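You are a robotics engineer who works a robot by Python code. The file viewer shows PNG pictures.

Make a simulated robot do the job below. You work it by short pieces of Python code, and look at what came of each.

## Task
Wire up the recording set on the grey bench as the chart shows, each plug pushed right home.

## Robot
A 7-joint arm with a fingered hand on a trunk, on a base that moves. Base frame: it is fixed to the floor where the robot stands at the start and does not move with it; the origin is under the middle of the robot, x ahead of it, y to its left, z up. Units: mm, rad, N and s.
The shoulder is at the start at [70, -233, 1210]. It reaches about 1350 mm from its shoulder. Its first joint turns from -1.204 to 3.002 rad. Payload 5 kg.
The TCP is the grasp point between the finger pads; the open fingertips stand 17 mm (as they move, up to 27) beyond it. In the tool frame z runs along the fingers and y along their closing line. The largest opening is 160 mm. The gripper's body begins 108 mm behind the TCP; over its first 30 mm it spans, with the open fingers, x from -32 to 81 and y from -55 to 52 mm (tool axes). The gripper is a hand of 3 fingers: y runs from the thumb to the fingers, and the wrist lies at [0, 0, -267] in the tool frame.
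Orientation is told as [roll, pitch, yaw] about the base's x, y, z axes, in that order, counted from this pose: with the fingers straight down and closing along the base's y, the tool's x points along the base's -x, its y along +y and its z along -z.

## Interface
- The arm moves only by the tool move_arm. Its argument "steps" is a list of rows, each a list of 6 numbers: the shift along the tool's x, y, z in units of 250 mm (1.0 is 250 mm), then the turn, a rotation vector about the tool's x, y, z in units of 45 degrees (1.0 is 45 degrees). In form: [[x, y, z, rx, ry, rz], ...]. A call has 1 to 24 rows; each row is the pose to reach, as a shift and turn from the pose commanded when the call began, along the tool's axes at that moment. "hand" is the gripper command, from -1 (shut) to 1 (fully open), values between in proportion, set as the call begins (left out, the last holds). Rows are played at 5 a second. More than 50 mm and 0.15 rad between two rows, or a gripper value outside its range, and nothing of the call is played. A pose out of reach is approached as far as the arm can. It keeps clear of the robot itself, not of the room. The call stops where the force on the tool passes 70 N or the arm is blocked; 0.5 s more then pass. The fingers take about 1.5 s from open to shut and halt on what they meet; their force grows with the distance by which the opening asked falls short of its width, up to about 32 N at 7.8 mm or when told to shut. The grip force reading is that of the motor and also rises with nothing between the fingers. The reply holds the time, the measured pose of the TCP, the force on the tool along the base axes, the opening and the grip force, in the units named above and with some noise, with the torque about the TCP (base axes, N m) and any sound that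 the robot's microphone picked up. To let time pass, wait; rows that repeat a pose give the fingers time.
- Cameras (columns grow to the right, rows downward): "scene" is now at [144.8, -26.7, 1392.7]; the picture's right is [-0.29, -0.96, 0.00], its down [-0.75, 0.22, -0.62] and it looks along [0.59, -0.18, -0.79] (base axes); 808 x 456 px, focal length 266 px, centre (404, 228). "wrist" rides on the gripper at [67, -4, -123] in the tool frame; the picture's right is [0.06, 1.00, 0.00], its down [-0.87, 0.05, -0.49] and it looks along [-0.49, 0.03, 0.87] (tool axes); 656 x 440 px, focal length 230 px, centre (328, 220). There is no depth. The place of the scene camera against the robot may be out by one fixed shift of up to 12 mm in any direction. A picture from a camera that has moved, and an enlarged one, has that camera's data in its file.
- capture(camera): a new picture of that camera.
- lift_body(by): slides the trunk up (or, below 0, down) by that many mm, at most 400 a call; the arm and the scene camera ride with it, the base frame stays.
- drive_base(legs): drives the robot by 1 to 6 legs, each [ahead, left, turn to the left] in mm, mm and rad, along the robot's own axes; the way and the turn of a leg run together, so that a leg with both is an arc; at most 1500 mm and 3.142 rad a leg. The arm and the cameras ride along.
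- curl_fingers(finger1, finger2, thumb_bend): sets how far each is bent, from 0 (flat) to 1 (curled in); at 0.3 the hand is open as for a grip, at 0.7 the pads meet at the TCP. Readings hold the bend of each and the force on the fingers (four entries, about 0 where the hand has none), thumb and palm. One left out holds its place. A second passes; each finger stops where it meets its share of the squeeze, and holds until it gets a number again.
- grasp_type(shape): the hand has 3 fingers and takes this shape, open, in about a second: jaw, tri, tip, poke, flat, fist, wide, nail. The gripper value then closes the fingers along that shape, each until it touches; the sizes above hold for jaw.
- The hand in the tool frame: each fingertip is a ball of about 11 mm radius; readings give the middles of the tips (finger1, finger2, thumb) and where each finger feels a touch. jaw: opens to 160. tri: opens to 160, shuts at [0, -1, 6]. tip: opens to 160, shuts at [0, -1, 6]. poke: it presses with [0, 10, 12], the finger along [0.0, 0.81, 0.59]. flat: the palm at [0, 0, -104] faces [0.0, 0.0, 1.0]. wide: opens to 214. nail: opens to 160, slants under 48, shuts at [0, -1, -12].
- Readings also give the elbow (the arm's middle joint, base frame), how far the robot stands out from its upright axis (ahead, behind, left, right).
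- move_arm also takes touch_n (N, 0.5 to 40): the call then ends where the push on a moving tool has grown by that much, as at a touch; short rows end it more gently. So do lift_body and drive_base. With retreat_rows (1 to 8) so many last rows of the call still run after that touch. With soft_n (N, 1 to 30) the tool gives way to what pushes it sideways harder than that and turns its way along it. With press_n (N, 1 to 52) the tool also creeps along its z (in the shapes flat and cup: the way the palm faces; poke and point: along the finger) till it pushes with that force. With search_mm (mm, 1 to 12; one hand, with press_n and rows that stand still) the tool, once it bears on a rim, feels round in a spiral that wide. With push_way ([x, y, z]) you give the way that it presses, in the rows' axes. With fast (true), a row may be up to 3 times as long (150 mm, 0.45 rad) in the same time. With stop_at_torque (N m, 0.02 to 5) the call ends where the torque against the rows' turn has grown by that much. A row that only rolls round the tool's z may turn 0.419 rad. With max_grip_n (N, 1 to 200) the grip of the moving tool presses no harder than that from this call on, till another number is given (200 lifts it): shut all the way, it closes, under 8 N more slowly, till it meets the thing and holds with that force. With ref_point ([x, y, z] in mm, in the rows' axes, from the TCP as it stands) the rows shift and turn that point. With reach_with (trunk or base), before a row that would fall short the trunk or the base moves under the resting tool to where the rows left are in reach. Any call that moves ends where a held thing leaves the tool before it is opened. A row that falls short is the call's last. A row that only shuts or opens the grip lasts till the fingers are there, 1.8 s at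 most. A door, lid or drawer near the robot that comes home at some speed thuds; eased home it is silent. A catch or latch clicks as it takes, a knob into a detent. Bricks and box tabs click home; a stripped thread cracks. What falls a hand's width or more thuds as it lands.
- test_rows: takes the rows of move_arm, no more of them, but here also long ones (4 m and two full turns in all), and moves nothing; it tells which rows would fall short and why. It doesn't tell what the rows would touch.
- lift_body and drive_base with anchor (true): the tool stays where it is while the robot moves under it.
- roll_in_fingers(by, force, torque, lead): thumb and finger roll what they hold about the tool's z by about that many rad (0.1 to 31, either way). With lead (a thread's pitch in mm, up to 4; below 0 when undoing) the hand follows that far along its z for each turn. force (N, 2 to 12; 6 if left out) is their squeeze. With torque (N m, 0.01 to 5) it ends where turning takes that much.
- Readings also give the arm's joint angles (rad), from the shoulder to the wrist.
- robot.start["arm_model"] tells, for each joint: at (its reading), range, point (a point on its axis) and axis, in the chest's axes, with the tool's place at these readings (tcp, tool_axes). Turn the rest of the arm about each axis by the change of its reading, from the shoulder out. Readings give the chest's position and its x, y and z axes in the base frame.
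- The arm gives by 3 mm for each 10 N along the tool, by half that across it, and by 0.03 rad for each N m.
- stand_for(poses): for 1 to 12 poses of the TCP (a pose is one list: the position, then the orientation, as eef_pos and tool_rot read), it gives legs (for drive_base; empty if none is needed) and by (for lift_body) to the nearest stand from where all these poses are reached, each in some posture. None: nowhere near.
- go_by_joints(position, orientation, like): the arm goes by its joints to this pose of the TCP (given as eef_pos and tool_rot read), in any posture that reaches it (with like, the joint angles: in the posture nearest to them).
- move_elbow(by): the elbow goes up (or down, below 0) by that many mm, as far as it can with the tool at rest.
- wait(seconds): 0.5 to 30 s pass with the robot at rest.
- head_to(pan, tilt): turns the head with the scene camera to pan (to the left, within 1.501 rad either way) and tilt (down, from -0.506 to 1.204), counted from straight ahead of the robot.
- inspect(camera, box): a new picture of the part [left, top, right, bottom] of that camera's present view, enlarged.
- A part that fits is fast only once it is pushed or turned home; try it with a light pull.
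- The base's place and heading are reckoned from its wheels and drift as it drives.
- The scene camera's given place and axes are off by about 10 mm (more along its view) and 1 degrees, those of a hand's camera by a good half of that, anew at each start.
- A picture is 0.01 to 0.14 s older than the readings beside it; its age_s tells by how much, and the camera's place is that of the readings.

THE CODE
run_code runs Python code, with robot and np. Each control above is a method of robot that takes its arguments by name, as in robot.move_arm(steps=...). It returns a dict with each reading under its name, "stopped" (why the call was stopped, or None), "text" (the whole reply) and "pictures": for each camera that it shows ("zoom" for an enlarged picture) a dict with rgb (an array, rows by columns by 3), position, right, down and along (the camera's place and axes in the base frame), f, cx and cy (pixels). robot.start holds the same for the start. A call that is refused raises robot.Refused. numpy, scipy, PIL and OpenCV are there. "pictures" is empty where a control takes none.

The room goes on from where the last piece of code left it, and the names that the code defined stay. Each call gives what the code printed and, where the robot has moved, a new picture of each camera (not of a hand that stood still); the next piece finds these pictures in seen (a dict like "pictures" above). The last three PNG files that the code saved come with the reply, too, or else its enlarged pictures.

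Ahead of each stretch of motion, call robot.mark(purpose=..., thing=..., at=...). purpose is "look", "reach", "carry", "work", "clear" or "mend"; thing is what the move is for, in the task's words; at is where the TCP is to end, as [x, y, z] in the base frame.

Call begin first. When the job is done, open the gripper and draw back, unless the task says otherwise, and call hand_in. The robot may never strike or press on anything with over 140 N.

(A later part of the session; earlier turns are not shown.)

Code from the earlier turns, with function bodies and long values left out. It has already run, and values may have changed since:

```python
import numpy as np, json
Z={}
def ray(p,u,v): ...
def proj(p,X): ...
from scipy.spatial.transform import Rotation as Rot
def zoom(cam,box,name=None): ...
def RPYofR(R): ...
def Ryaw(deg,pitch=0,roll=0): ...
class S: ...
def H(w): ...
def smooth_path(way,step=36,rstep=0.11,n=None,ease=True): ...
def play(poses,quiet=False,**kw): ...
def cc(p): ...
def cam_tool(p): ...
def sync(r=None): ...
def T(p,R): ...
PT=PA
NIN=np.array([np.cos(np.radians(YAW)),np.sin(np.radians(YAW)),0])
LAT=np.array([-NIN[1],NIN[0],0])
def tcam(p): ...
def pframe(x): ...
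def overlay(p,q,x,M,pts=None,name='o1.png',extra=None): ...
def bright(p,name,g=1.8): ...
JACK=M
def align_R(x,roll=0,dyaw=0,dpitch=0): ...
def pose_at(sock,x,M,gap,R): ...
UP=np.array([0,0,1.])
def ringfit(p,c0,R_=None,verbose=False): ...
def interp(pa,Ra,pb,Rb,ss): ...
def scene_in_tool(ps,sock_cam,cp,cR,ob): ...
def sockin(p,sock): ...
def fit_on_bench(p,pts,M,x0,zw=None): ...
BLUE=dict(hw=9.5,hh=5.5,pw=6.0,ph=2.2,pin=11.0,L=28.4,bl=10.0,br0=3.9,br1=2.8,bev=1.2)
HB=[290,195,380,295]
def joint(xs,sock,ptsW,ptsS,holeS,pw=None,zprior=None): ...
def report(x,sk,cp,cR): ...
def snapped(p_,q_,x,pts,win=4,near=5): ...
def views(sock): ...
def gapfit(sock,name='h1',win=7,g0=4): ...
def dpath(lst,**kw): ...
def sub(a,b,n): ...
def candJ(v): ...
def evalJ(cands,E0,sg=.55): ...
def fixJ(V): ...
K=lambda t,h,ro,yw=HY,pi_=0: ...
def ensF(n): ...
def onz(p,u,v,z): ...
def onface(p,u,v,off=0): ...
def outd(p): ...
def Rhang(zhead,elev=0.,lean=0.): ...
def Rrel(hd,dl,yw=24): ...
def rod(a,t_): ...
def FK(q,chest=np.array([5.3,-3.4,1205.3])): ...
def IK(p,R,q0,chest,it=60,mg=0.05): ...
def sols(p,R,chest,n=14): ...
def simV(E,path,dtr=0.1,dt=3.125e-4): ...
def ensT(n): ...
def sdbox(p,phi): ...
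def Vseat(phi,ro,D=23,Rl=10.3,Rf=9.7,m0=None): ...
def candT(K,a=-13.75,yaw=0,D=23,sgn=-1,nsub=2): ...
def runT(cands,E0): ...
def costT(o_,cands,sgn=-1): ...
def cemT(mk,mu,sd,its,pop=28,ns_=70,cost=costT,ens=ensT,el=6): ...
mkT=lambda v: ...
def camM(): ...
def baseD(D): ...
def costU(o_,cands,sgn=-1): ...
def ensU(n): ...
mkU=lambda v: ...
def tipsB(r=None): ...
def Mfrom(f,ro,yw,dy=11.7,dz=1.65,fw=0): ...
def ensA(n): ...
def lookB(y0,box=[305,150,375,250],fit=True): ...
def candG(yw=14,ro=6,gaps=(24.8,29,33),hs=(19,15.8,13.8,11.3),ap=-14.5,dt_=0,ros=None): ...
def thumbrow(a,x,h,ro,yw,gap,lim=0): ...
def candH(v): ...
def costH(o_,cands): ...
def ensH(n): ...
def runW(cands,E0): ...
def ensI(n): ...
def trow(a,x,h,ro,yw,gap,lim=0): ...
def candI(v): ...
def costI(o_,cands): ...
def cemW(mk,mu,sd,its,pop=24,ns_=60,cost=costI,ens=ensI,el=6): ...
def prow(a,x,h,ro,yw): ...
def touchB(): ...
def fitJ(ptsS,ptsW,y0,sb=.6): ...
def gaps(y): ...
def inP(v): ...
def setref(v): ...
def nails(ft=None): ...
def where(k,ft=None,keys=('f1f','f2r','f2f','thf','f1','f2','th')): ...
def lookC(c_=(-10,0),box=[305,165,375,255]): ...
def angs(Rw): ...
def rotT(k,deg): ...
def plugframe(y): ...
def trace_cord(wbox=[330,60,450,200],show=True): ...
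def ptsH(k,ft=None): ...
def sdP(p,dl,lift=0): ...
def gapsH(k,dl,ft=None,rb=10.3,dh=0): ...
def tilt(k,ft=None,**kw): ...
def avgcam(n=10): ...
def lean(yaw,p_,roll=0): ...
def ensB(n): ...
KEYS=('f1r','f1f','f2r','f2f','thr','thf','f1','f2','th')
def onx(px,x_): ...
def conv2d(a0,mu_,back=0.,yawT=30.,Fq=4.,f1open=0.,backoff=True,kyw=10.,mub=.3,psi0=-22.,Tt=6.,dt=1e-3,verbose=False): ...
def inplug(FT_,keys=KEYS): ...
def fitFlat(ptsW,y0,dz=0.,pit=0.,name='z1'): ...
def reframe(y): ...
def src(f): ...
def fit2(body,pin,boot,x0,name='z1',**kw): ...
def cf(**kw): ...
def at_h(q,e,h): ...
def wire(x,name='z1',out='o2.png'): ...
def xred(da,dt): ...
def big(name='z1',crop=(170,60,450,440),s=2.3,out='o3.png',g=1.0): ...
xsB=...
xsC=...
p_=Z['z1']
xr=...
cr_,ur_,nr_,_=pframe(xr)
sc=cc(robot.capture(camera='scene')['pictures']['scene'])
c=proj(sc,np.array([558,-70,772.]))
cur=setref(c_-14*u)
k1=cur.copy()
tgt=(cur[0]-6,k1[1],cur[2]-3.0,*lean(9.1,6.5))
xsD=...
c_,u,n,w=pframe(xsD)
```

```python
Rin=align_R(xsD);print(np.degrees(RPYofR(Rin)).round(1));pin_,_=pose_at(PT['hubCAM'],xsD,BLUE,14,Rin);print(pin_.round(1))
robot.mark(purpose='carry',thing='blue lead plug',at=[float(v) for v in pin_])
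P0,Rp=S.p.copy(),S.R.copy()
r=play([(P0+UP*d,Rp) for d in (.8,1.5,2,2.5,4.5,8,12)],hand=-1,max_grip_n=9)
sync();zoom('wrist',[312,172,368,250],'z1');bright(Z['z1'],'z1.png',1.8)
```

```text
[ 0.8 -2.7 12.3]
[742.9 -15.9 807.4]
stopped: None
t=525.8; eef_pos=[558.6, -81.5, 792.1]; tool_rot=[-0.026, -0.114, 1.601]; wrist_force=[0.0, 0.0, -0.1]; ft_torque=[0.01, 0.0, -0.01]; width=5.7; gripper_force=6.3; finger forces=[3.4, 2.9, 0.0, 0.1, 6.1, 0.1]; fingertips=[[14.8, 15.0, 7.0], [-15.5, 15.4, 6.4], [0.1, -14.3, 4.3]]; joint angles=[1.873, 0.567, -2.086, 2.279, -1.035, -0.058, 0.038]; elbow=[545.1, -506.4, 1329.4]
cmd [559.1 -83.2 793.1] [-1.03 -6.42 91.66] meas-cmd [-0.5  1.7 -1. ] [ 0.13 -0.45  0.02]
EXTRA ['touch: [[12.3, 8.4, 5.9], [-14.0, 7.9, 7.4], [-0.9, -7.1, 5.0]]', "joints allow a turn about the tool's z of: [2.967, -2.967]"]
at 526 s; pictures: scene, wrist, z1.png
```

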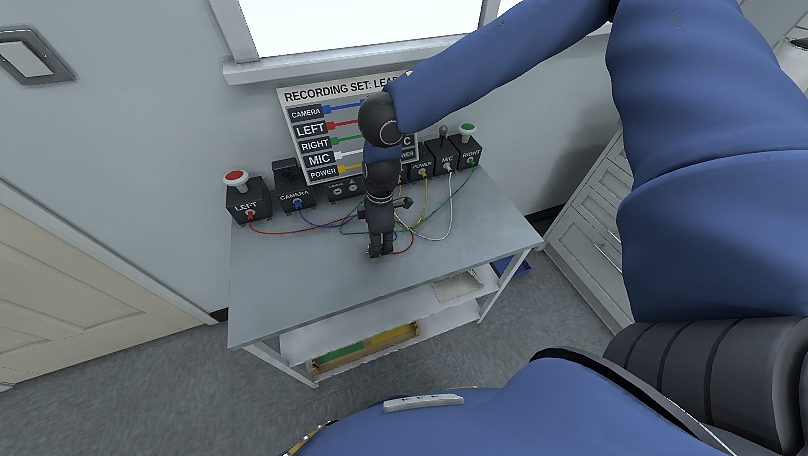

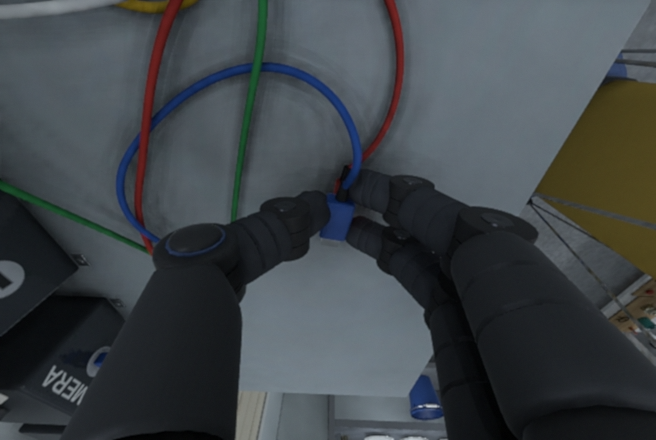

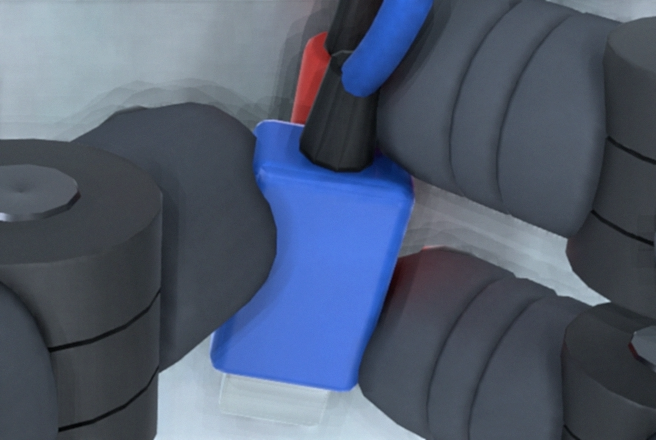

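```python
S.dp=np.array([-.8,-.2,1.6]);S.dR=np.eye(3)
pin_,_=pose_at(PT['hubCAM'],xsD,BLUE,15,Rin);pe,Re=T(pin_,Rin)
way=[([566,-76,808],Ryaw(86,-5.5,-.5)),([595,-60,820],Ryaw(69,-4.5,0)),([650,-36,824],Ryaw(43,-3.5,.5)),([705,-21,817],Ryaw(21,-3,.8)),(pe,Re)]
rows=smooth_path(way,26,.11);print(len(rows))
r=play(rows,max_grip_n=12)
print(sync(),S.dp.round(1));zoom('wrist',[312,172,368,250],'z1');bright(Z['z1'],'z1.png',1.6)
zoom('wrist',HB,'h1');bright(Z['h1'],'h1.png',1.5)
sc=cc(robot.capture(camera='scene')['pictures']['scene']);c=proj(sc,PT['hubCAM']);zoom('scene',[c[0]-22,c[1]-24,c[0]+48,c[1]+18],'h1s');bright(Z['h1s'],'h1s.png',1.4)
```

```text
14
stopped: None
t=529.1; eef_pos=[739.2, -17.2, 809.5]; tool_rot=[0.014, -0.054, 0.217]; wrist_force=[-0.3, -0.1, -0.9]; ft_torque=[-0.03, 0.0, 0.04]; width=5.6; gripper_force=8.5; finger forces=[4.7, 3.9, 0.0, 0.0, 8.2, 0.1]; fingertips=[[15.0, 14.7, 7.4], [-15.6, 15.8, 6.3], [0.1, -14.3, 4.3]]; joint angles=[1.813, 0.374, -1.981, 1.82, -1.176, 0.093, 1.215]; elbow=[594.4, -405.2, 1315.4]
cmd [741.1 -16.1 809. ] [ 0.8  -2.66 12.33] meas-cmd [-1.9 -1.1  0.5] [ 0.1  -0.42  0.11]
EXTRA ['touch: [[12.1, 7.4, 5.1], [-13.8, 7.7, 7.0], [-0.6, -6.8, 5.5]]', "joints allow a turn about the tool's z of: [1.745, -4.363]"]
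(array([739.8, -16.4, 808.7]), array([ 0.79, -3.05, 12.43])) [1.3 0.2 0.3]
at 529 s; pictures: scene, wrist, z1.png, h1.png, h1s.png
```

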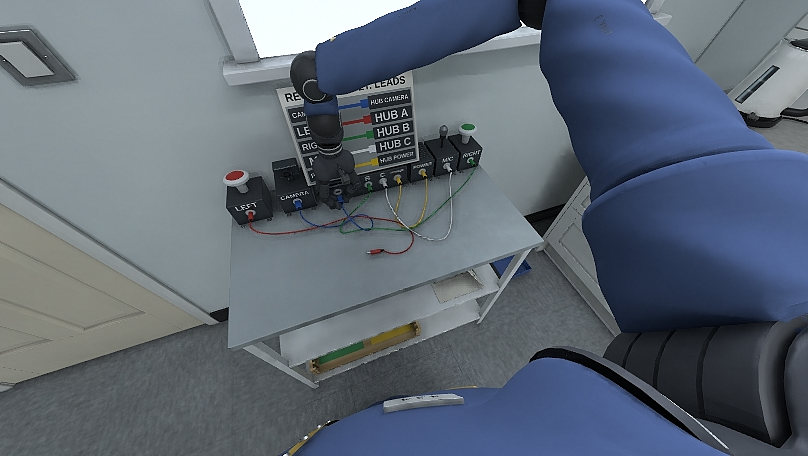

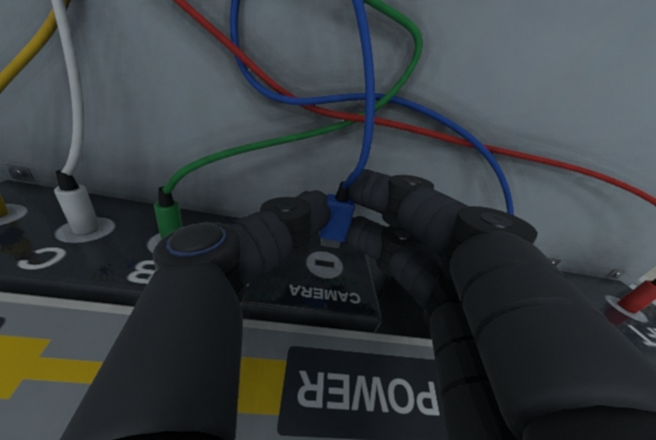

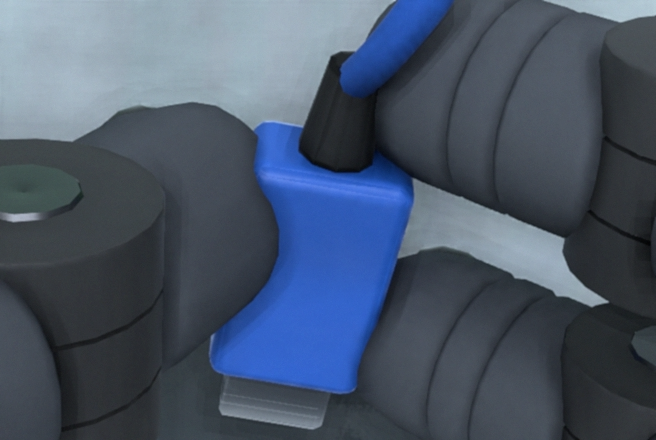

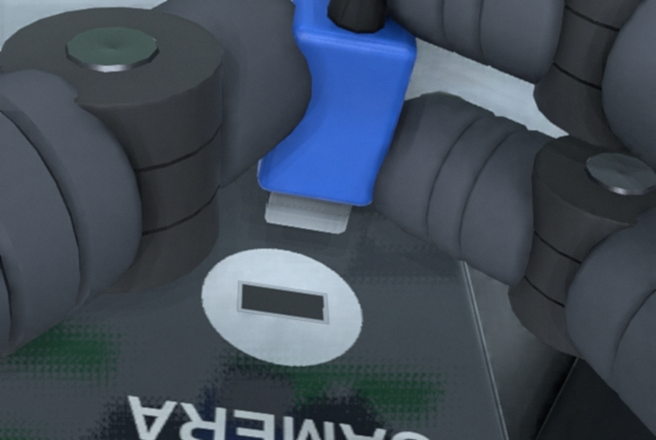

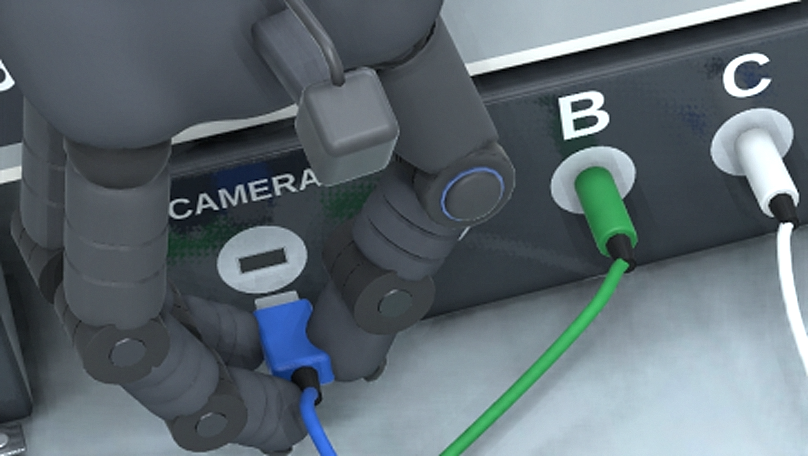

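```python
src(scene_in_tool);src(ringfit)
sk=ringfit(Z['h1'],PT['hubCAM'],verbose=True);cp,cR=cam_tool(Z['h1']);print(sk.round(1))
qs=scene_in_tool(Z['h1s'],sk,cp,cR,(262,260))
def tri(q1,e1,q2,e2):
    o1,d1=ray(q1,*e1);o2,d2=ray(q2,*e2);t=np.linalg.lstsq(np.array([d1,-d2]).T,o2-o1,rcond=None)[0];a,b=o1+t[0]*d1,o2+t[1]*d2;return (a+b)/2,np.linalg.norm(a-b)
pw=robot.capture(camera='wrist')['pictures']['wrist']
for nm,q1,e1,e2 in [('distal disc',tcam(Z['h1']),(112,47),(395,302)),('knuckle disc',tcam(pw),(190,238),(472,193)),('chart corner',tcam(pw),(0,296),(808,0))]:
    P_,e=tri(q1,e1,qs,e2);print(nm,P_.round(1),round(e,2))
sc=cc(robot.capture(camera='scene')['pictures']['scene']);c=proj(sc,PT['hubCAM']);Z['wide']=Z['h1s'];zoom('scene',[c[0]-9,c[1]-6,c[0]+11,c[1]+16],'h1s');bright(Z['h1s'],'h1s.png',1.4)
```

```text
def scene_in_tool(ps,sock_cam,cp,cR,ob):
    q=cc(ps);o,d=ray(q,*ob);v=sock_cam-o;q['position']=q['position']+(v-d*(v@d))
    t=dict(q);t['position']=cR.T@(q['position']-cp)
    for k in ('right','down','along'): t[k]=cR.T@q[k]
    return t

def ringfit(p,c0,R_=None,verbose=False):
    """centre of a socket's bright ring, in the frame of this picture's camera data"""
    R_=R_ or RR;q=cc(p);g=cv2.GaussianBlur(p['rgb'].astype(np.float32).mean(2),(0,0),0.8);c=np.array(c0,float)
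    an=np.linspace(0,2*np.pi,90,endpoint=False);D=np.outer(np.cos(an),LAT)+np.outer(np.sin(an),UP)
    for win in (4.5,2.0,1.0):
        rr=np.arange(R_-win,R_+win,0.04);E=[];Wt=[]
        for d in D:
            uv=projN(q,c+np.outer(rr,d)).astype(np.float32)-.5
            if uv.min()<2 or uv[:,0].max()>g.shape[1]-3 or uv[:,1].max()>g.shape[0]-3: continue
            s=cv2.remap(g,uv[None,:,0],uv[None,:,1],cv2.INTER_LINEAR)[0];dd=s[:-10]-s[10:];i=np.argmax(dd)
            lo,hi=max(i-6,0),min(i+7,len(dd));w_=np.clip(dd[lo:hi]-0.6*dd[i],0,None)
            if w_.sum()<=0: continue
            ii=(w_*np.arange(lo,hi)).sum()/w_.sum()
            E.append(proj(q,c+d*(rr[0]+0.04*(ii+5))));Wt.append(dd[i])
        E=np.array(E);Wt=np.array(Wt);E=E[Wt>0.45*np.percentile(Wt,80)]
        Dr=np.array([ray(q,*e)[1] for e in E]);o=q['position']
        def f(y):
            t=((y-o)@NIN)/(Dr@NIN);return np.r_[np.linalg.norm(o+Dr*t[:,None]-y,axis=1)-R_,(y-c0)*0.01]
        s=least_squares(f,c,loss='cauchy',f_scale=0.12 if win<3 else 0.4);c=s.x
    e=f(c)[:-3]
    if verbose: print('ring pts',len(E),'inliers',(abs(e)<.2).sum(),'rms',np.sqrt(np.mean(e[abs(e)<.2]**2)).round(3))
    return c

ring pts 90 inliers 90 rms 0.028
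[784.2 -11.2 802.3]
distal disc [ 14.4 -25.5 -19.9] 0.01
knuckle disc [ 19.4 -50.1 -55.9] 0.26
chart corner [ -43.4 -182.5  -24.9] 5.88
at 529 s; pictures: h1s.png
```

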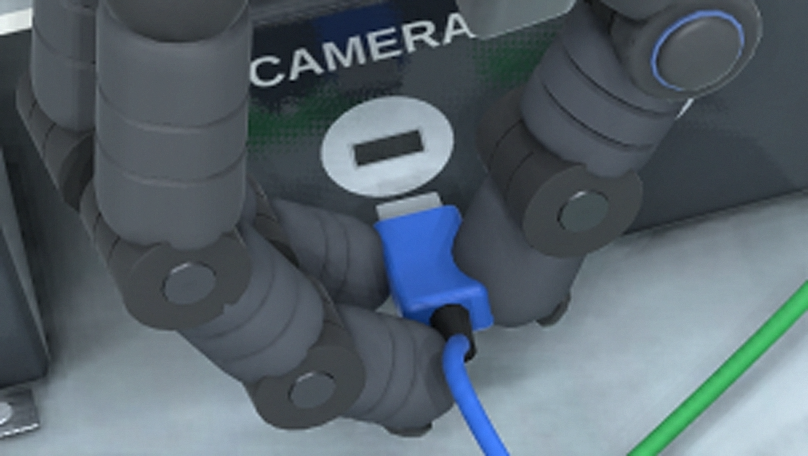

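```python
qW=scene_in_tool(Z['wide'],sk,cp,cR,(262,260));qw=tcam(pw)
def line_pt(eW,e1,e2):
    o1,d1=ray(qW,*e1);_,d2=ray(qW,*e2);nn=np.cross(d1,d2);o_,d_=ray(qw,*eW);P_=cp+cR@(o_+d_*((o1-o_)@nn)/(d_@nn))-sk;return np.round([P_@NIN,P_@LAT,P_[2]],1)
print('chart bottom',line_pt((100,304),(480,70),(740,12)),line_pt((300,327),(480,70),(740,12)))
print('box top edge',line_pt((300,313),(500,90),(808,18)))
ptsC=dict(body=np.array([(255,140),(259,128),(268,122),(302,126),(382,155),(403,170),(413,184),(412,207),(402,246),(357,388),(345,393),(295,386),(225,375),(213,368),(211,345)],float),
 pin=np.array([(223,378),(220,398),(220,412),(225,417),(265,423),(312,430),(321,425),(326,408),(329,395)],float),boot=np.array([(299,143),(314,100),(329,60),(340,52),(376,110),(374,138),(372,162),(350,172),(323,167),(301,154)],float))
xsE=fit2(ptsC['body'],ptsC['pin'],ptsC['boot'],xsD)
ptsS=dict(body=np.array([(377,224),(412,214),(450,205),(459,210),(462,222),(487,290),(493,320),(488,328),(475,332),(408,318),(398,303),(387,262)],float),pin=np.array([(378,219),(376,207),(385,202),(410,197),(435,191),(441,196),(443,204)],float),boot=np.array([(431,322),(441,342),(474,355),(472,330),(468,312)],float))
Z['z2']=Z['z1'];ptsW=snapped(Z['z2'],tcam(Z['z2']),xsE,ptsC)
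xj,sk=joint(xsE,'hubCAM',ptsW,ptsS,(388.5,147))
report(xsE,sk,cp,cR)
```

```text
chart bottom [   8.4 -113.6   43.4] [ 10.7 -12.3  42.4]
box top edge [  6.2 -13.5  36.7]
shoulder [-19.1  -1.3   7. ] angles [7.6 4.2 0.8] cost 22.5 tail h 44.2 tilt [-1.3  2. ]
   f1 a,n,w [-35.8  11.3  -3.2]
   f2 a,n,w [-5.8 16.4  0. ]
   th a,n,w [-17.5 -15.5   1.6]
ring pts 90 inliers 90 rms 0.028
shoulder [-18.4  -1.2   6.2] [7.3 5.7 0.6] | slot - tip: in, left, up [17.2   0.43 -0.75] axis left, up, left side up (deg) [ 1.7 -2.8  1.8]
cost 33.6
shoulder [-19.1  -1.3   7. ] [7.6 4.2 0.8] | slot - tip: in, left, up [16.45  0.36 -0.21] axis left, up, left side up (deg) [ 1.4 -1.3  2. ]
at 529 s; pictures: o1.png, o2.png
```

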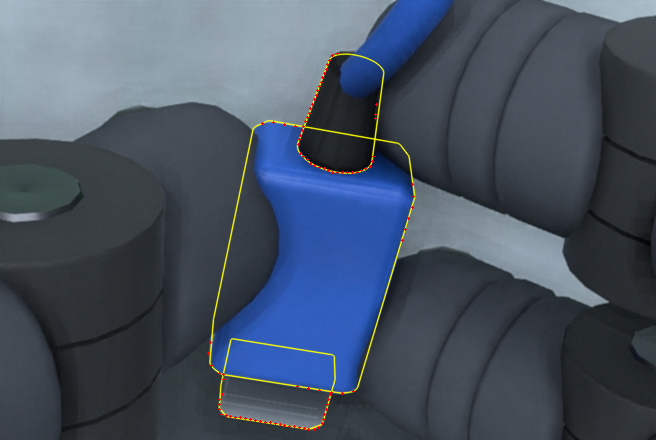

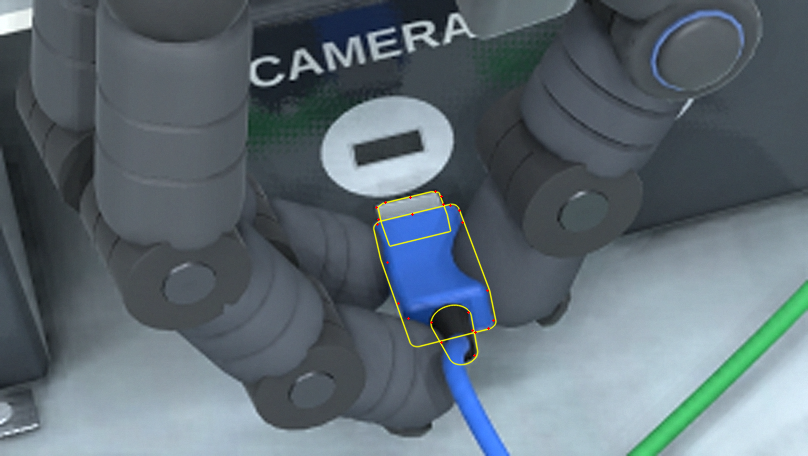

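```python
xs=(xsE+xj)/2;S.dp=S.p-cp;S.dR=S.R@cR.T
Rin=align_R(xs);Pz=lambda g:T(*pose_at(sk,xs,BLUE,g,Rin));print(np.degrees(RPYofR(Rin)).round(1))
robot.mark(purpose='work',thing=S.thing,at=[float(v) for v in Pz(-8.8)[0]])
r=play(interp(S.p,S.R,*Pz(3.5),(.35,.7,.92,1)),touch_n=3.5)
zoom('wrist',HB,'h1');bright(Z['h1'],'h1.png',1.5)
sc=cc(robot.capture(camera='scene')['pictures']['scene']);c=proj(sc,PT['hubCAM']);zoom('scene',[c[0]-9,c[1]-6,c[0]+11,c[1]+14],'h1s');bright(Z['h1s'],'h1s.png',1.4)
sk=ringfit(Z['h1'],PT['hubCAM'],verbose=True);cp,cR=cam_tool(Z['h1']);report(xs,sk,cp,cR);print(sk.round(1))
```

```text
[-1.4 -4.8 11.1]
stopped: None
t=530.2; eef_pos=[753.5, -13.8, 807.2]; tool_rot=[-0.02, -0.078, 0.192]; wrist_force=[0.5, -0.1, 0.5]; ft_torque=[0.01, 0.0, 0.03]; width=5.6; gripper_force=8.2; finger forces=[4.7, 3.9, 0.0, 0.0, 8.3, 0.0]; fingertips=[[15.0, 14.7, 7.4], [-15.6, 15.8, 6.3], [0.1, -14.3, 4.3]]; joint angles=[1.813, 0.347, -1.988, 1.798, -1.192, 0.063, 1.239]; elbow=[598.3, -389.8, 1318.6]
cmd [754.1 -14.  807.6] [-1.38 -4.4  10.98] meas-cmd [-0.6  0.2 -0.4] [ 0.24 -0.02  0.04]
EXTRA ['touch: [[12.5, 8.0, 4.5], [-13.3, 7.9, 7.6], [-1.2, -7.0, 5.5]]', "joints allow a turn about the tool's z of: [1.745, -4.363]"]
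ring pts 72 inliers 65 rms 0.036
shoulder [-18.8  -1.2   6.6] [7.5 4.9 0.7] | slot - tip: in, left, up [3.29 0.03 0.07] axis left, up, left side up (deg) [-0.1 -0.2  0.1]
[784.7 -11.4 801.1]
at 530 s; pictures: scene, wrist, h1.png, h1s.png
```

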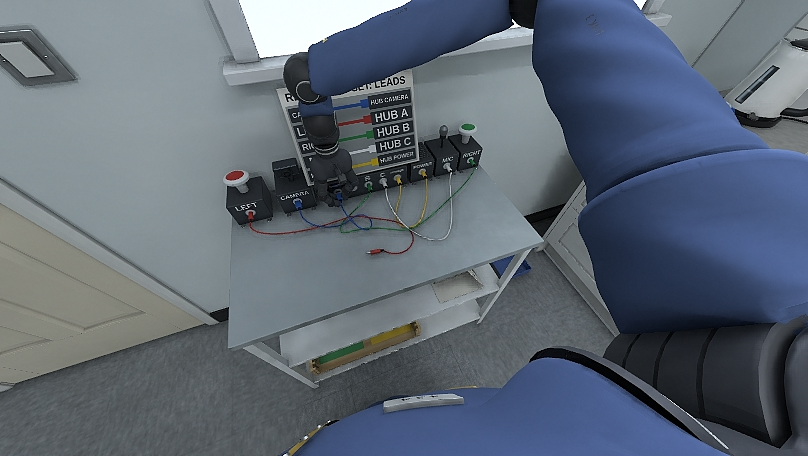

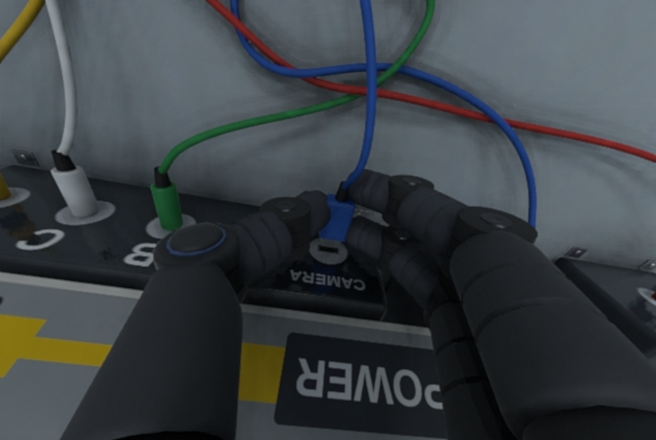

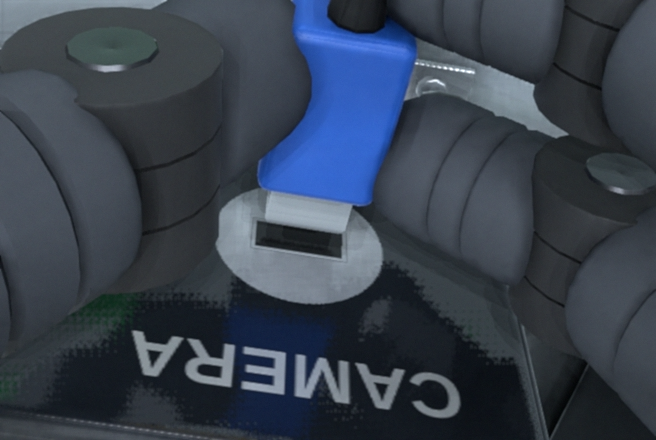

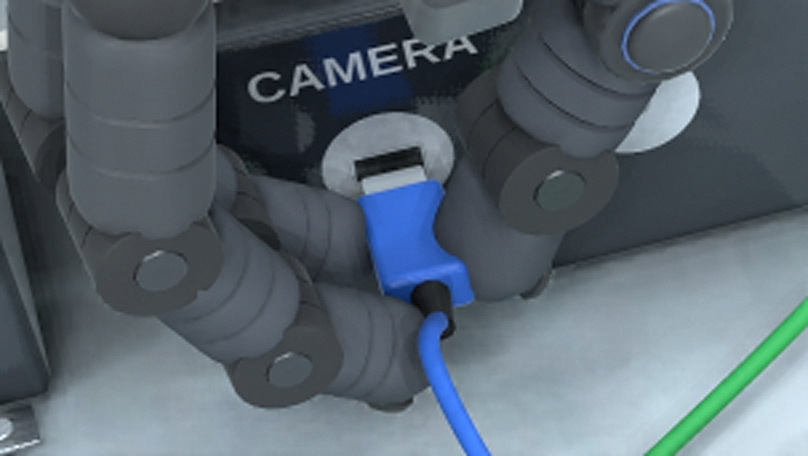

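```python
P0,Rp=S.p.copy(),S.R.copy()
r=play([(P0+NIN*s_,Rp) for s_ in (1.3,2.6,3.9,5.1,6.2,7.0)],touch_n=3.5)
st,nt=views('hubCAM')
sk=ringfit(Z['h1'],PT['hubCAM']);cp,cR=cam_tool(Z['h1']);report(xs,sk,cp,cR)
```

```text
stopped: stopped in row 6: the force on the tool changed by as much as was asked; the commanded pose now lies on the row's line, as far along as the tool got
t=531.9; eef_pos=[758.6, -12.7, 808.4]; tool_rot=[-0.02, -0.08, 0.192]; wrist_force=[-1.9, -1.5, 0.4]; ft_torque=[-0.02, 0.0, -0.02]; width=6.1; gripper_force=11.9; finger forces=[5.9, 5.5, 0.1, 0.0, 12.0, 0.0]; fingertips=[[15.0, 14.7, 7.4], [-15.6, 15.8, 6.3], [0.2, -13.3, 5.6]]; joint angles=[1.812, 0.342, -1.988, 1.785, -1.192, 0.066, 1.232]; elbow=[597.6, -388.9, 1317.3]
cmd [758.6 -12.7 808.4] [-1.15 -4.58 11.  ] meas-cmd [0. 0. 0.] [0. 0. 0.]
EXTRA ['touch: [[12.7, 7.6, 4.6], [-14.3, 7.7, 6.0], [-0.6, -6.2, 4.0]]', "joints allow a turn about the tool's z of: [1.745, -4.363]", "stopped in row 6: the force on the tool changed by as much as was asked; the commanded pose now lies on the row's line, as far along as the tool got"]
ring pts 63 inliers 39 rms 0.093
slot in tool [-28.4  -2.5  10.2] axis [7.5 4.8] f2 to face 15.4
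shoulder [-18.8  -1.2   6.6] [7.5 4.9 0.7] | slot - tip: in, left, up [ 1.2  -0.06 -2.78] axis left, up, left side up (deg) [ 0.  -0.2  0.2]
at 532 s; pictures: scene, wrist, h1.png, h1s.png
```

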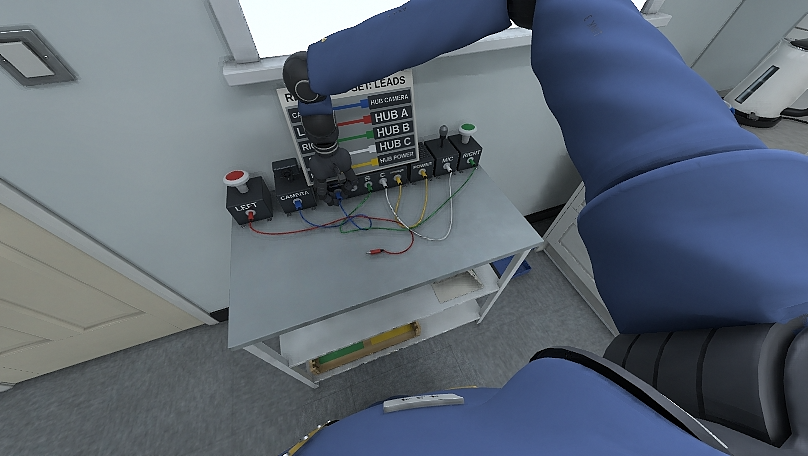

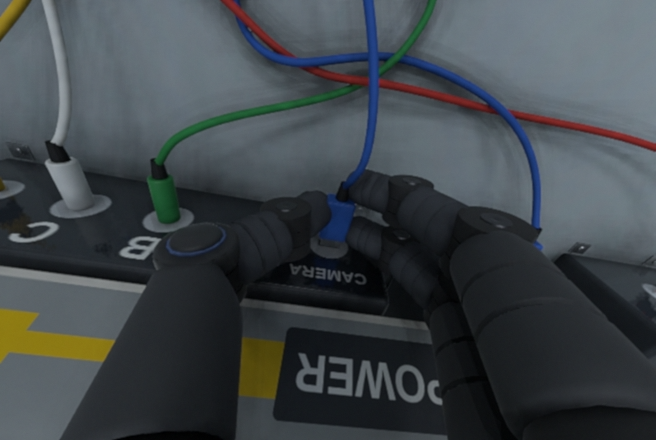

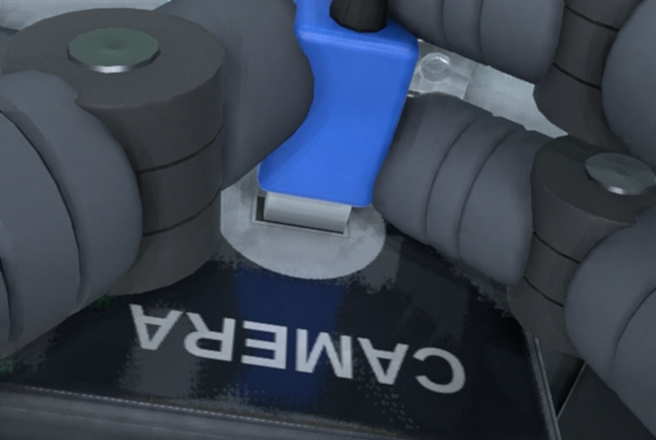

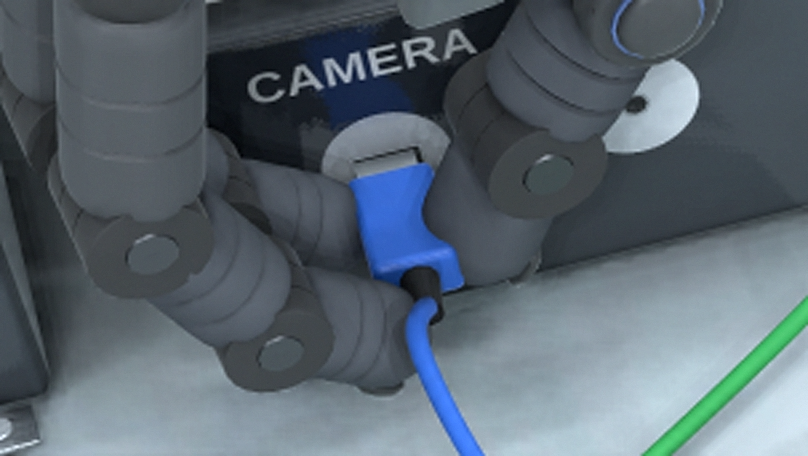

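```python
zoom('wrist',[315,228,345,256],'h2');bright(Z['h2'],'h2.png',1.9)
c=proj(sc,PT['hubCAM']);zoom('scene',[c[0]-4,c[1]-3,c[0]+4,c[1]+5],'h2s');bright(Z['h2s'],'h2s.png',1.6)
p_=Z['h2'];q=tcam(p_);cp,cR=cam_tool(p_);print(cp.round(1));overlay(p_,q,xs,BLUE,{})
```

```text
[758.4 -14.2 807. ]
at 532 s; pictures: h2.png, h2s.png, o1.png
```

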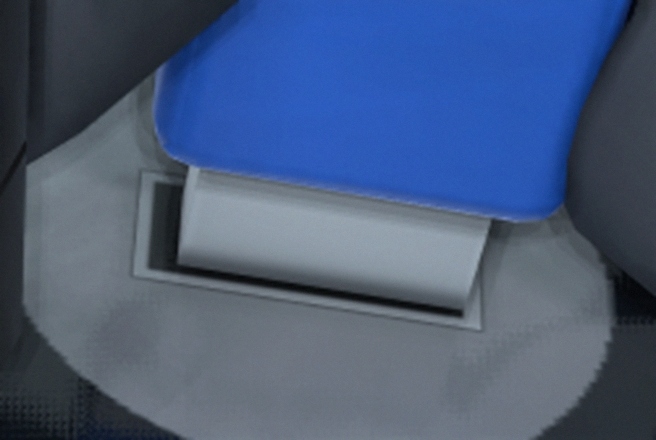

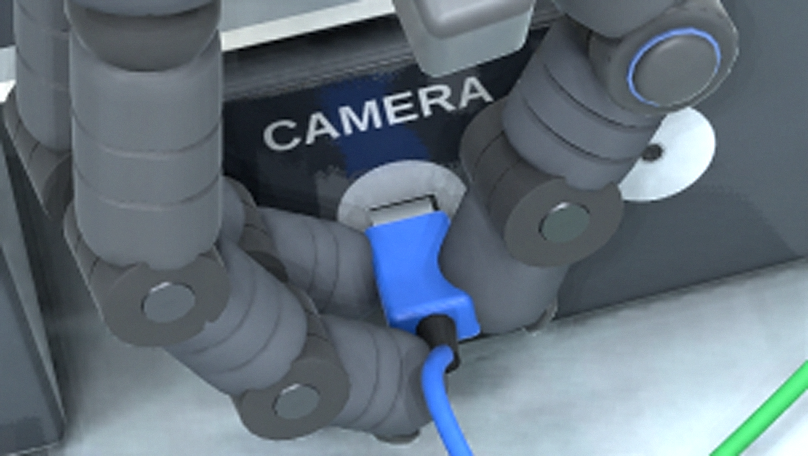

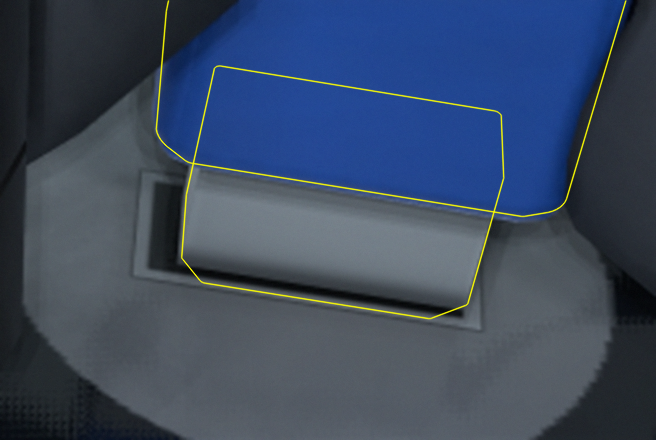

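```python
P0,Rp=S.p.copy(),S.R.copy();c_,u,n,w=pframe(xs);sT=c_+7.3*u;G0=P0+Rp@sT
way=[]
for sw,s_,l_ in [(.5,0,-.6),(1.5,.6,-1.0),(2.5,1.4,-1.1),(3.5,2.2,-1.1),(4,3,-1.1),(4,3.8,-1.1),(4,4.6,-1.1),(4,5.4,-1.1),(4,6.2,-1.1)]:
    Rk=Rot.from_rotvec(UP*np.radians(sw)).as_matrix()@Rp;way.append((G0+NIN*s_+LAT*l_-Rk@sT,Rk))
r=play(way,touch_n=11,hand=-1,max_grip_n=16)
st,nt=views('hubCAM')
zoom('wrist',[315,222,345,254],'h2');bright(Z['h2'],'h2.png',1.9);print(cam_tool(Z['h2'])[0].round(1))
```

```text
stopped: None
t=534.2; eef_pos=[761.7, -16.3, 807.4]; tool_rot=[-0.018, -0.078, 0.26]; wrist_force=[-9.6, -0.4, -0.5]; ft_torque=[0.04, 0.03, 0.09]; width=6.5; gripper_force=16.1; finger forces=[10.2, 8.4, 0.0, 0.0, 14.8, 0.0]; fingertips=[[15.0, 14.7, 7.4], [-15.6, 15.8, 6.3], [-0.2, -13.4, 3.5]]; joint angles=[1.813, 0.349, -1.993, 1.778, -1.182, 0.072, 1.154]; elbow=[594.5, -392.2, 1317.0]
cmd [765.1 -15.3 808.4] [-1.15 -4.58 15.  ] meas-cmd [-3.4 -1.  -1. ] [ 0.08  0.14 -0.09]
EXTRA ['touch: [[12.0, 8.8, 5.4], [-13.9, 8.1, 6.4], [-1.5, -7.1, 4.0]]', "joints allow a turn about the tool's z of: [1.92, -4.363]"]
ring pts 43 inliers 42 rms 0.033
slot in tool [-23.5  -1.3   7.3] axis [11.3  4.6] f2 to face 11.1
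[761.2 -15.7 805.7]
at 536 s; pictures: scene, wrist, h1.png, h1s.png, h2.png
```

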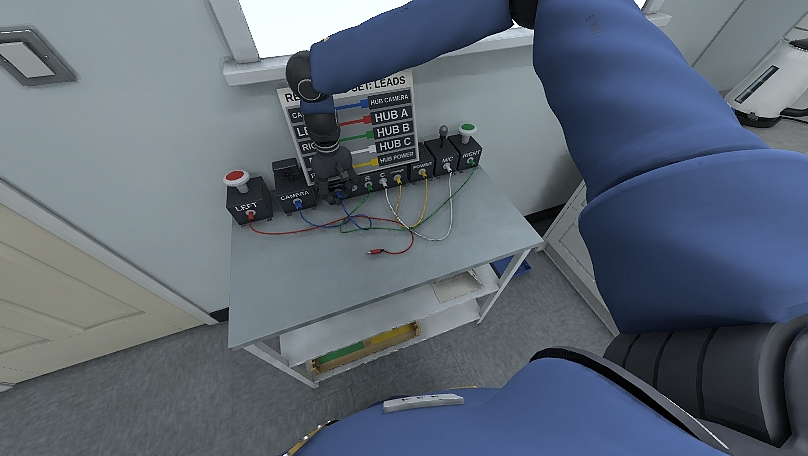

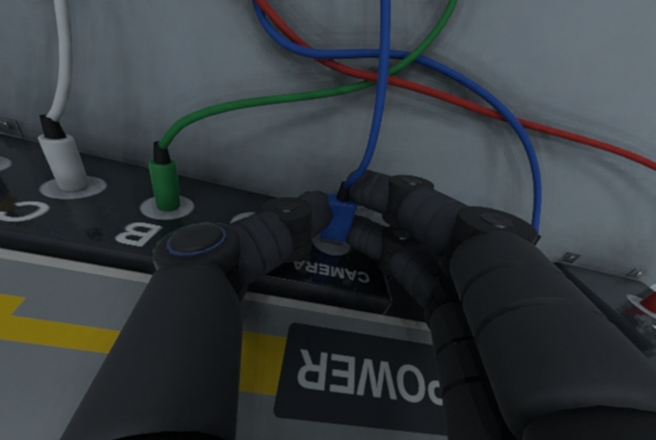

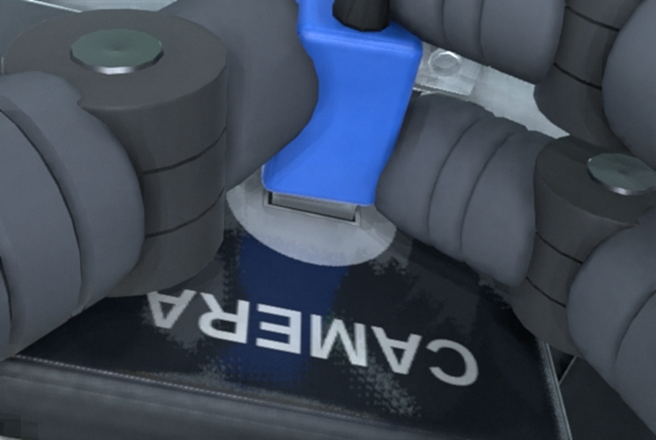

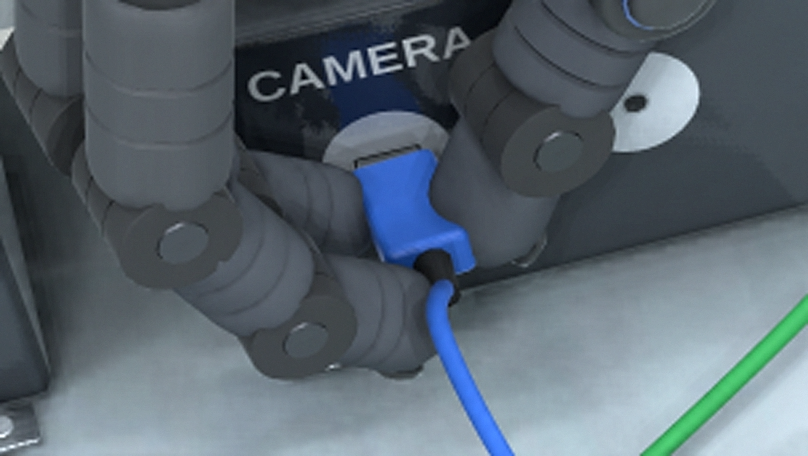

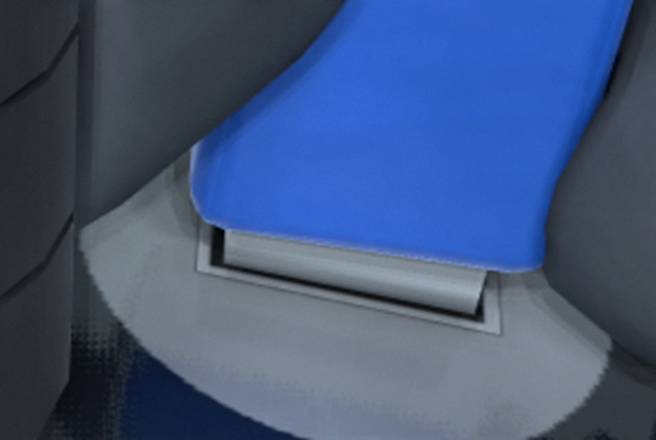

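```python
P0,Rp=S.p.copy(),S.R.copy()
r=play([(P0+NIN*s_,Rp) for s_ in (.7,1.4,2.0,2.0,2.0)])
xg,st,nt=gapfit('hubCAM') if False else (None,)+sockin((zoom('wrist',HB,'h1')),'hubCAM');print(st.round(1))
r=play([(P0+NIN*s_,Rp) for s_ in (0,-2,-3.2)]+[(P0-NIN*3.2,Rp)]*2)
st,nt=views('hubCAM');xg,st,nt=gapfit('hubCAM')
```

```text
stopped: None
t=540.3; eef_pos=[764.1, -16.0, 807.8]; tool_rot=[-0.02, -0.081, 0.262]; wrist_force=[-9.5, -1.0, -0.3]; ft_torque=[0.0, 0.06, 0.04]; width=6.5; gripper_force=15.8; finger forces=[10.5, 9.0, 0.0, 0.0, 15.1, 0.0]; fingertips=[[15.0, 14.7, 7.4], [-15.6, 15.8, 6.3], [-0.2, -13.4, 3.5]]; joint angles=[1.813, 0.346, -1.993, 1.772, -1.183, 0.072, 1.148]; elbow=[598.3, -389.3, 1317.6]
cmd [767.1 -15.1 808.4] [-1.15 -4.58 15.  ] meas-cmd [-3.  -0.9 -0.6] [ 0.01 -0.06  0.01]
EXTRA ['mean force: [-10.05, -0.69, -0.68]', 'touch: [[12.0, 9.4, 4.6], [-16.0, 9.0, 6.4], [-1.5, -6.8, 3.7]]', "joints allow a turn about the tool's z of: [1.92, -4.363]"]
ring pts 36 inliers 35 rms 0.021
[-20.7  -1.    7. ]
stopped: None
t=541.8; eef_pos=[762.8, -14.9, 808.0]; tool_rot=[-0.021, -0.085, 0.257]; wrist_force=[4.2, 0.6, -1.0]; ft_torque=[0.02, -0.01, 0.02]; width=5.3; gripper_force=16.0; finger forces=[7.7, 7.7, 0.0, 0.0, 14.6, 0.0]; fingertips=[[15.0, 14.7, 7.4], [-15.6, 15.8, 6.3], [-0.1, -13.3, 4.4]]; joint angles=[1.815, 0.349, -1.991, 1.784, -1.183, 0.061, 1.159]; elbow=[595.9, -392.4, 1316.0]
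cmd [761.9 -15.4 808.4] [-1.15 -4.58 15.  ] meas-cmd [ 0.9  0.5 -0.4] [ 0.02 -0.29 -0.28]
EXTRA ['mean force: [4.42, 0.59, -1.09]', 'touch: [[12.7, 7.4, 5.1], [-14.7, 9.1, 6.6], [-1.1, -6.9, 4.6]]', "joints allow a turn about the tool's z of: [1.92, -4.363]"]
ring pts 37 inliers 37 rms 0.029
slot in tool [-21.7  -0.9   7.9] axis [11.1  5.2] f2 to face 9.3
ring pts 37 inliers 37 rms 0.029
shoulder [-19.6  -0.8   7.5] [ 7.6  6.8 -0.3] GAP 2.12 cost 9.8 52
at 542 s; pictures: scene, wrist, h1.png, h1s.png, o1.png
```

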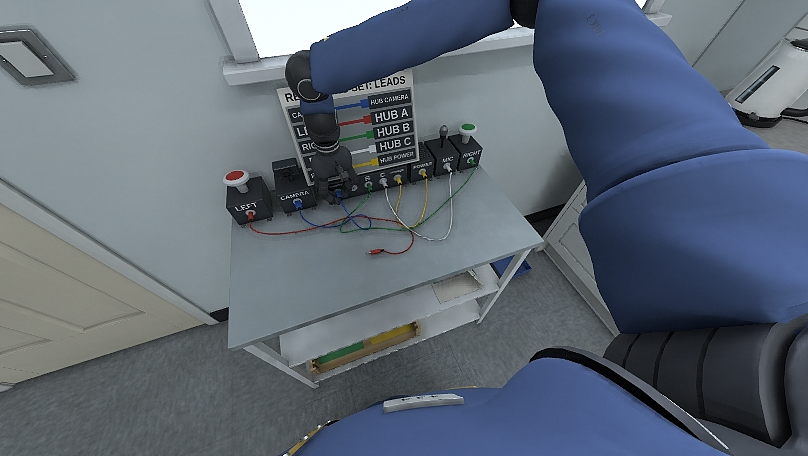

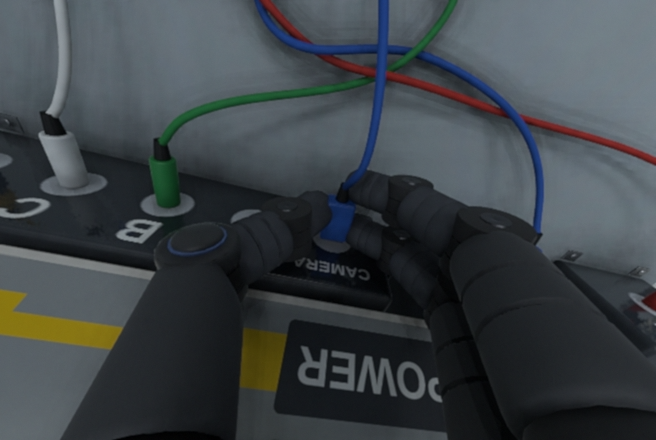

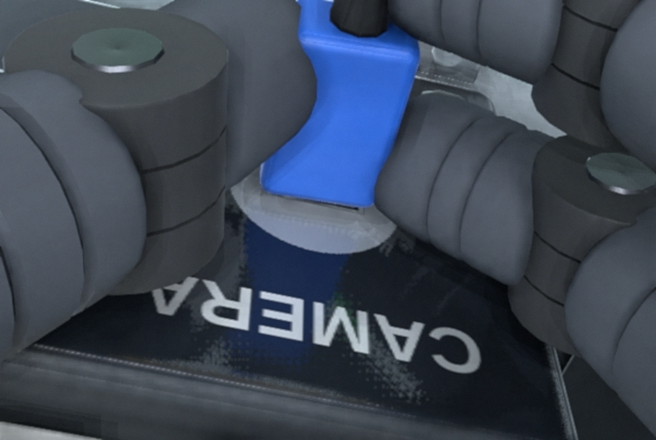

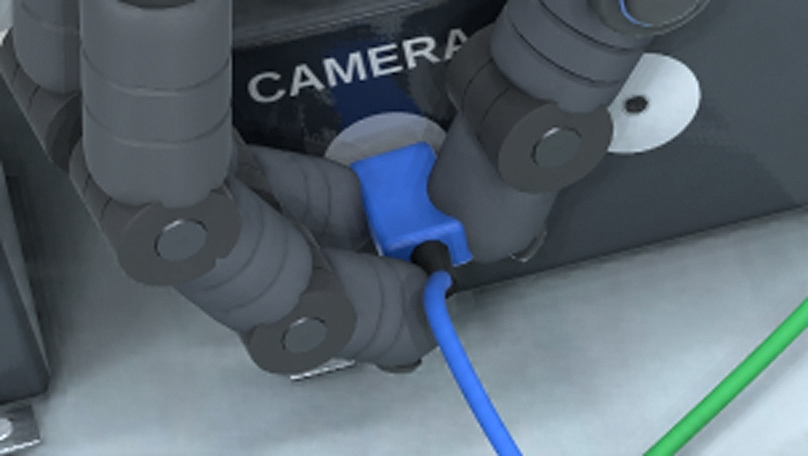

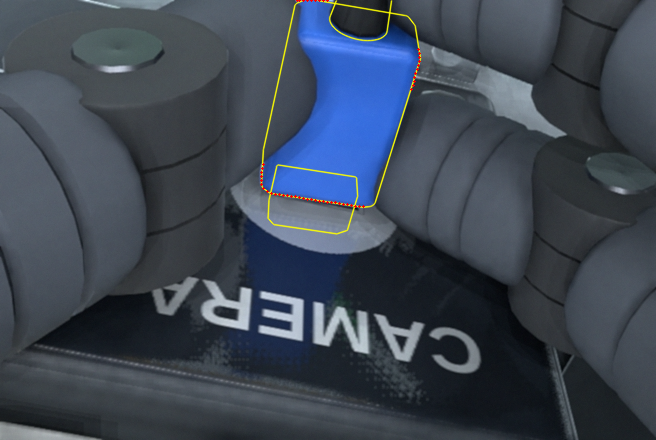

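```python
P0,Rp=S.p.copy(),S.R.copy();Pm=P0+NIN*1.1+LAT*.2
skw=P0+NIN*1.2+Rp@st      # slot in the commanded frame
c0=np.array([-7.5,-.6,5.8]);th_=np.radians(10);ph_=np.radians(3);xt=np.r_[c0+16.4*np.array([-np.cos(th_),-np.sin(th_),np.sin(ph_)]),th_,ph_,0]
Rt=align_R(xt);pt_,_=pose_at(skw,xt,BLUE,-6.7,Rt);print(Pm.round(1),pt_.round(1),np.degrees(RPYofR(Rt)).round(1))
robot.mark(purpose='reach',thing=S.thing,at=[float(v) for v in pt_])
r=play([(Pm,Rp)]*2+interp(Pm,Rp,pt_,Rt,(.3,.65,1)),hand=H(14.5))
st,nt=views('hubCAM');xg,st,nt=gapfit('hubCAM',g0=2)
c_,u,n,w=pframe(xg)
for nm,v_ in zip(('f1','f2','th'),S.last['fingertips']): print('  ',nm,'a,n,w',np.round([(np.array(v_)-c_)@v for v in (u,n,w)],1))
```

```text
[763.  -15.2 808.4] [758.7 -13.  807.7] [-0.5 -3.  13.5]
stopped: None
t=543.1; eef_pos=[759.6, -14.3, 806.5]; tool_rot=[-0.01, -0.054, 0.236]; wrist_force=[0.8, 0.0, -0.7]; ft_torque=[-0.01, 0.06, -0.01]; width=15.4; gripper_force=0.1; finger forces=[0.0, 0.0, 0.0, 0.0, 0.2, 0.0]; fingertips=[[15.0, 17.5, 7.2], [-15.5, 17.7, 6.4], [-0.4, -19.5, 5.7]]; joint angles=[1.806, 0.346, -1.984, 1.766, -1.194, 0.096, 1.169]; elbow=[599.4, -390.5, 1315.0]
cmd [758.7 -13.  807.7] [-0.52 -2.95 13.55] meas-cmd [ 0.9 -1.3 -1.2] [-0.02 -0.15 -0.03]
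EXTRA ["joints allow a turn about the tool's z of: [1.92, -4.363]"]
ring pts 67 inliers 65 rms 0.033
slot in tool [-25.2  -3.9   5.9] axis [9.9 3.3] f2 to face 13.2
ring pts 67 inliers 65 rms 0.033
shoulder [-23.2  -3.3   5.6] [10.6  3.3 -0.9] GAP 2.07 cost 21.4 89
   f1 a,n,w [-41.2  13.5  -3.8]
   f2 a,n,w [-11.3  19.3  -1.2]
   th a,n,w [-19.4 -20.1  -1.5]
at 543 s; pictures: scene, wrist, h1.png, h1s.png, o1.png
```

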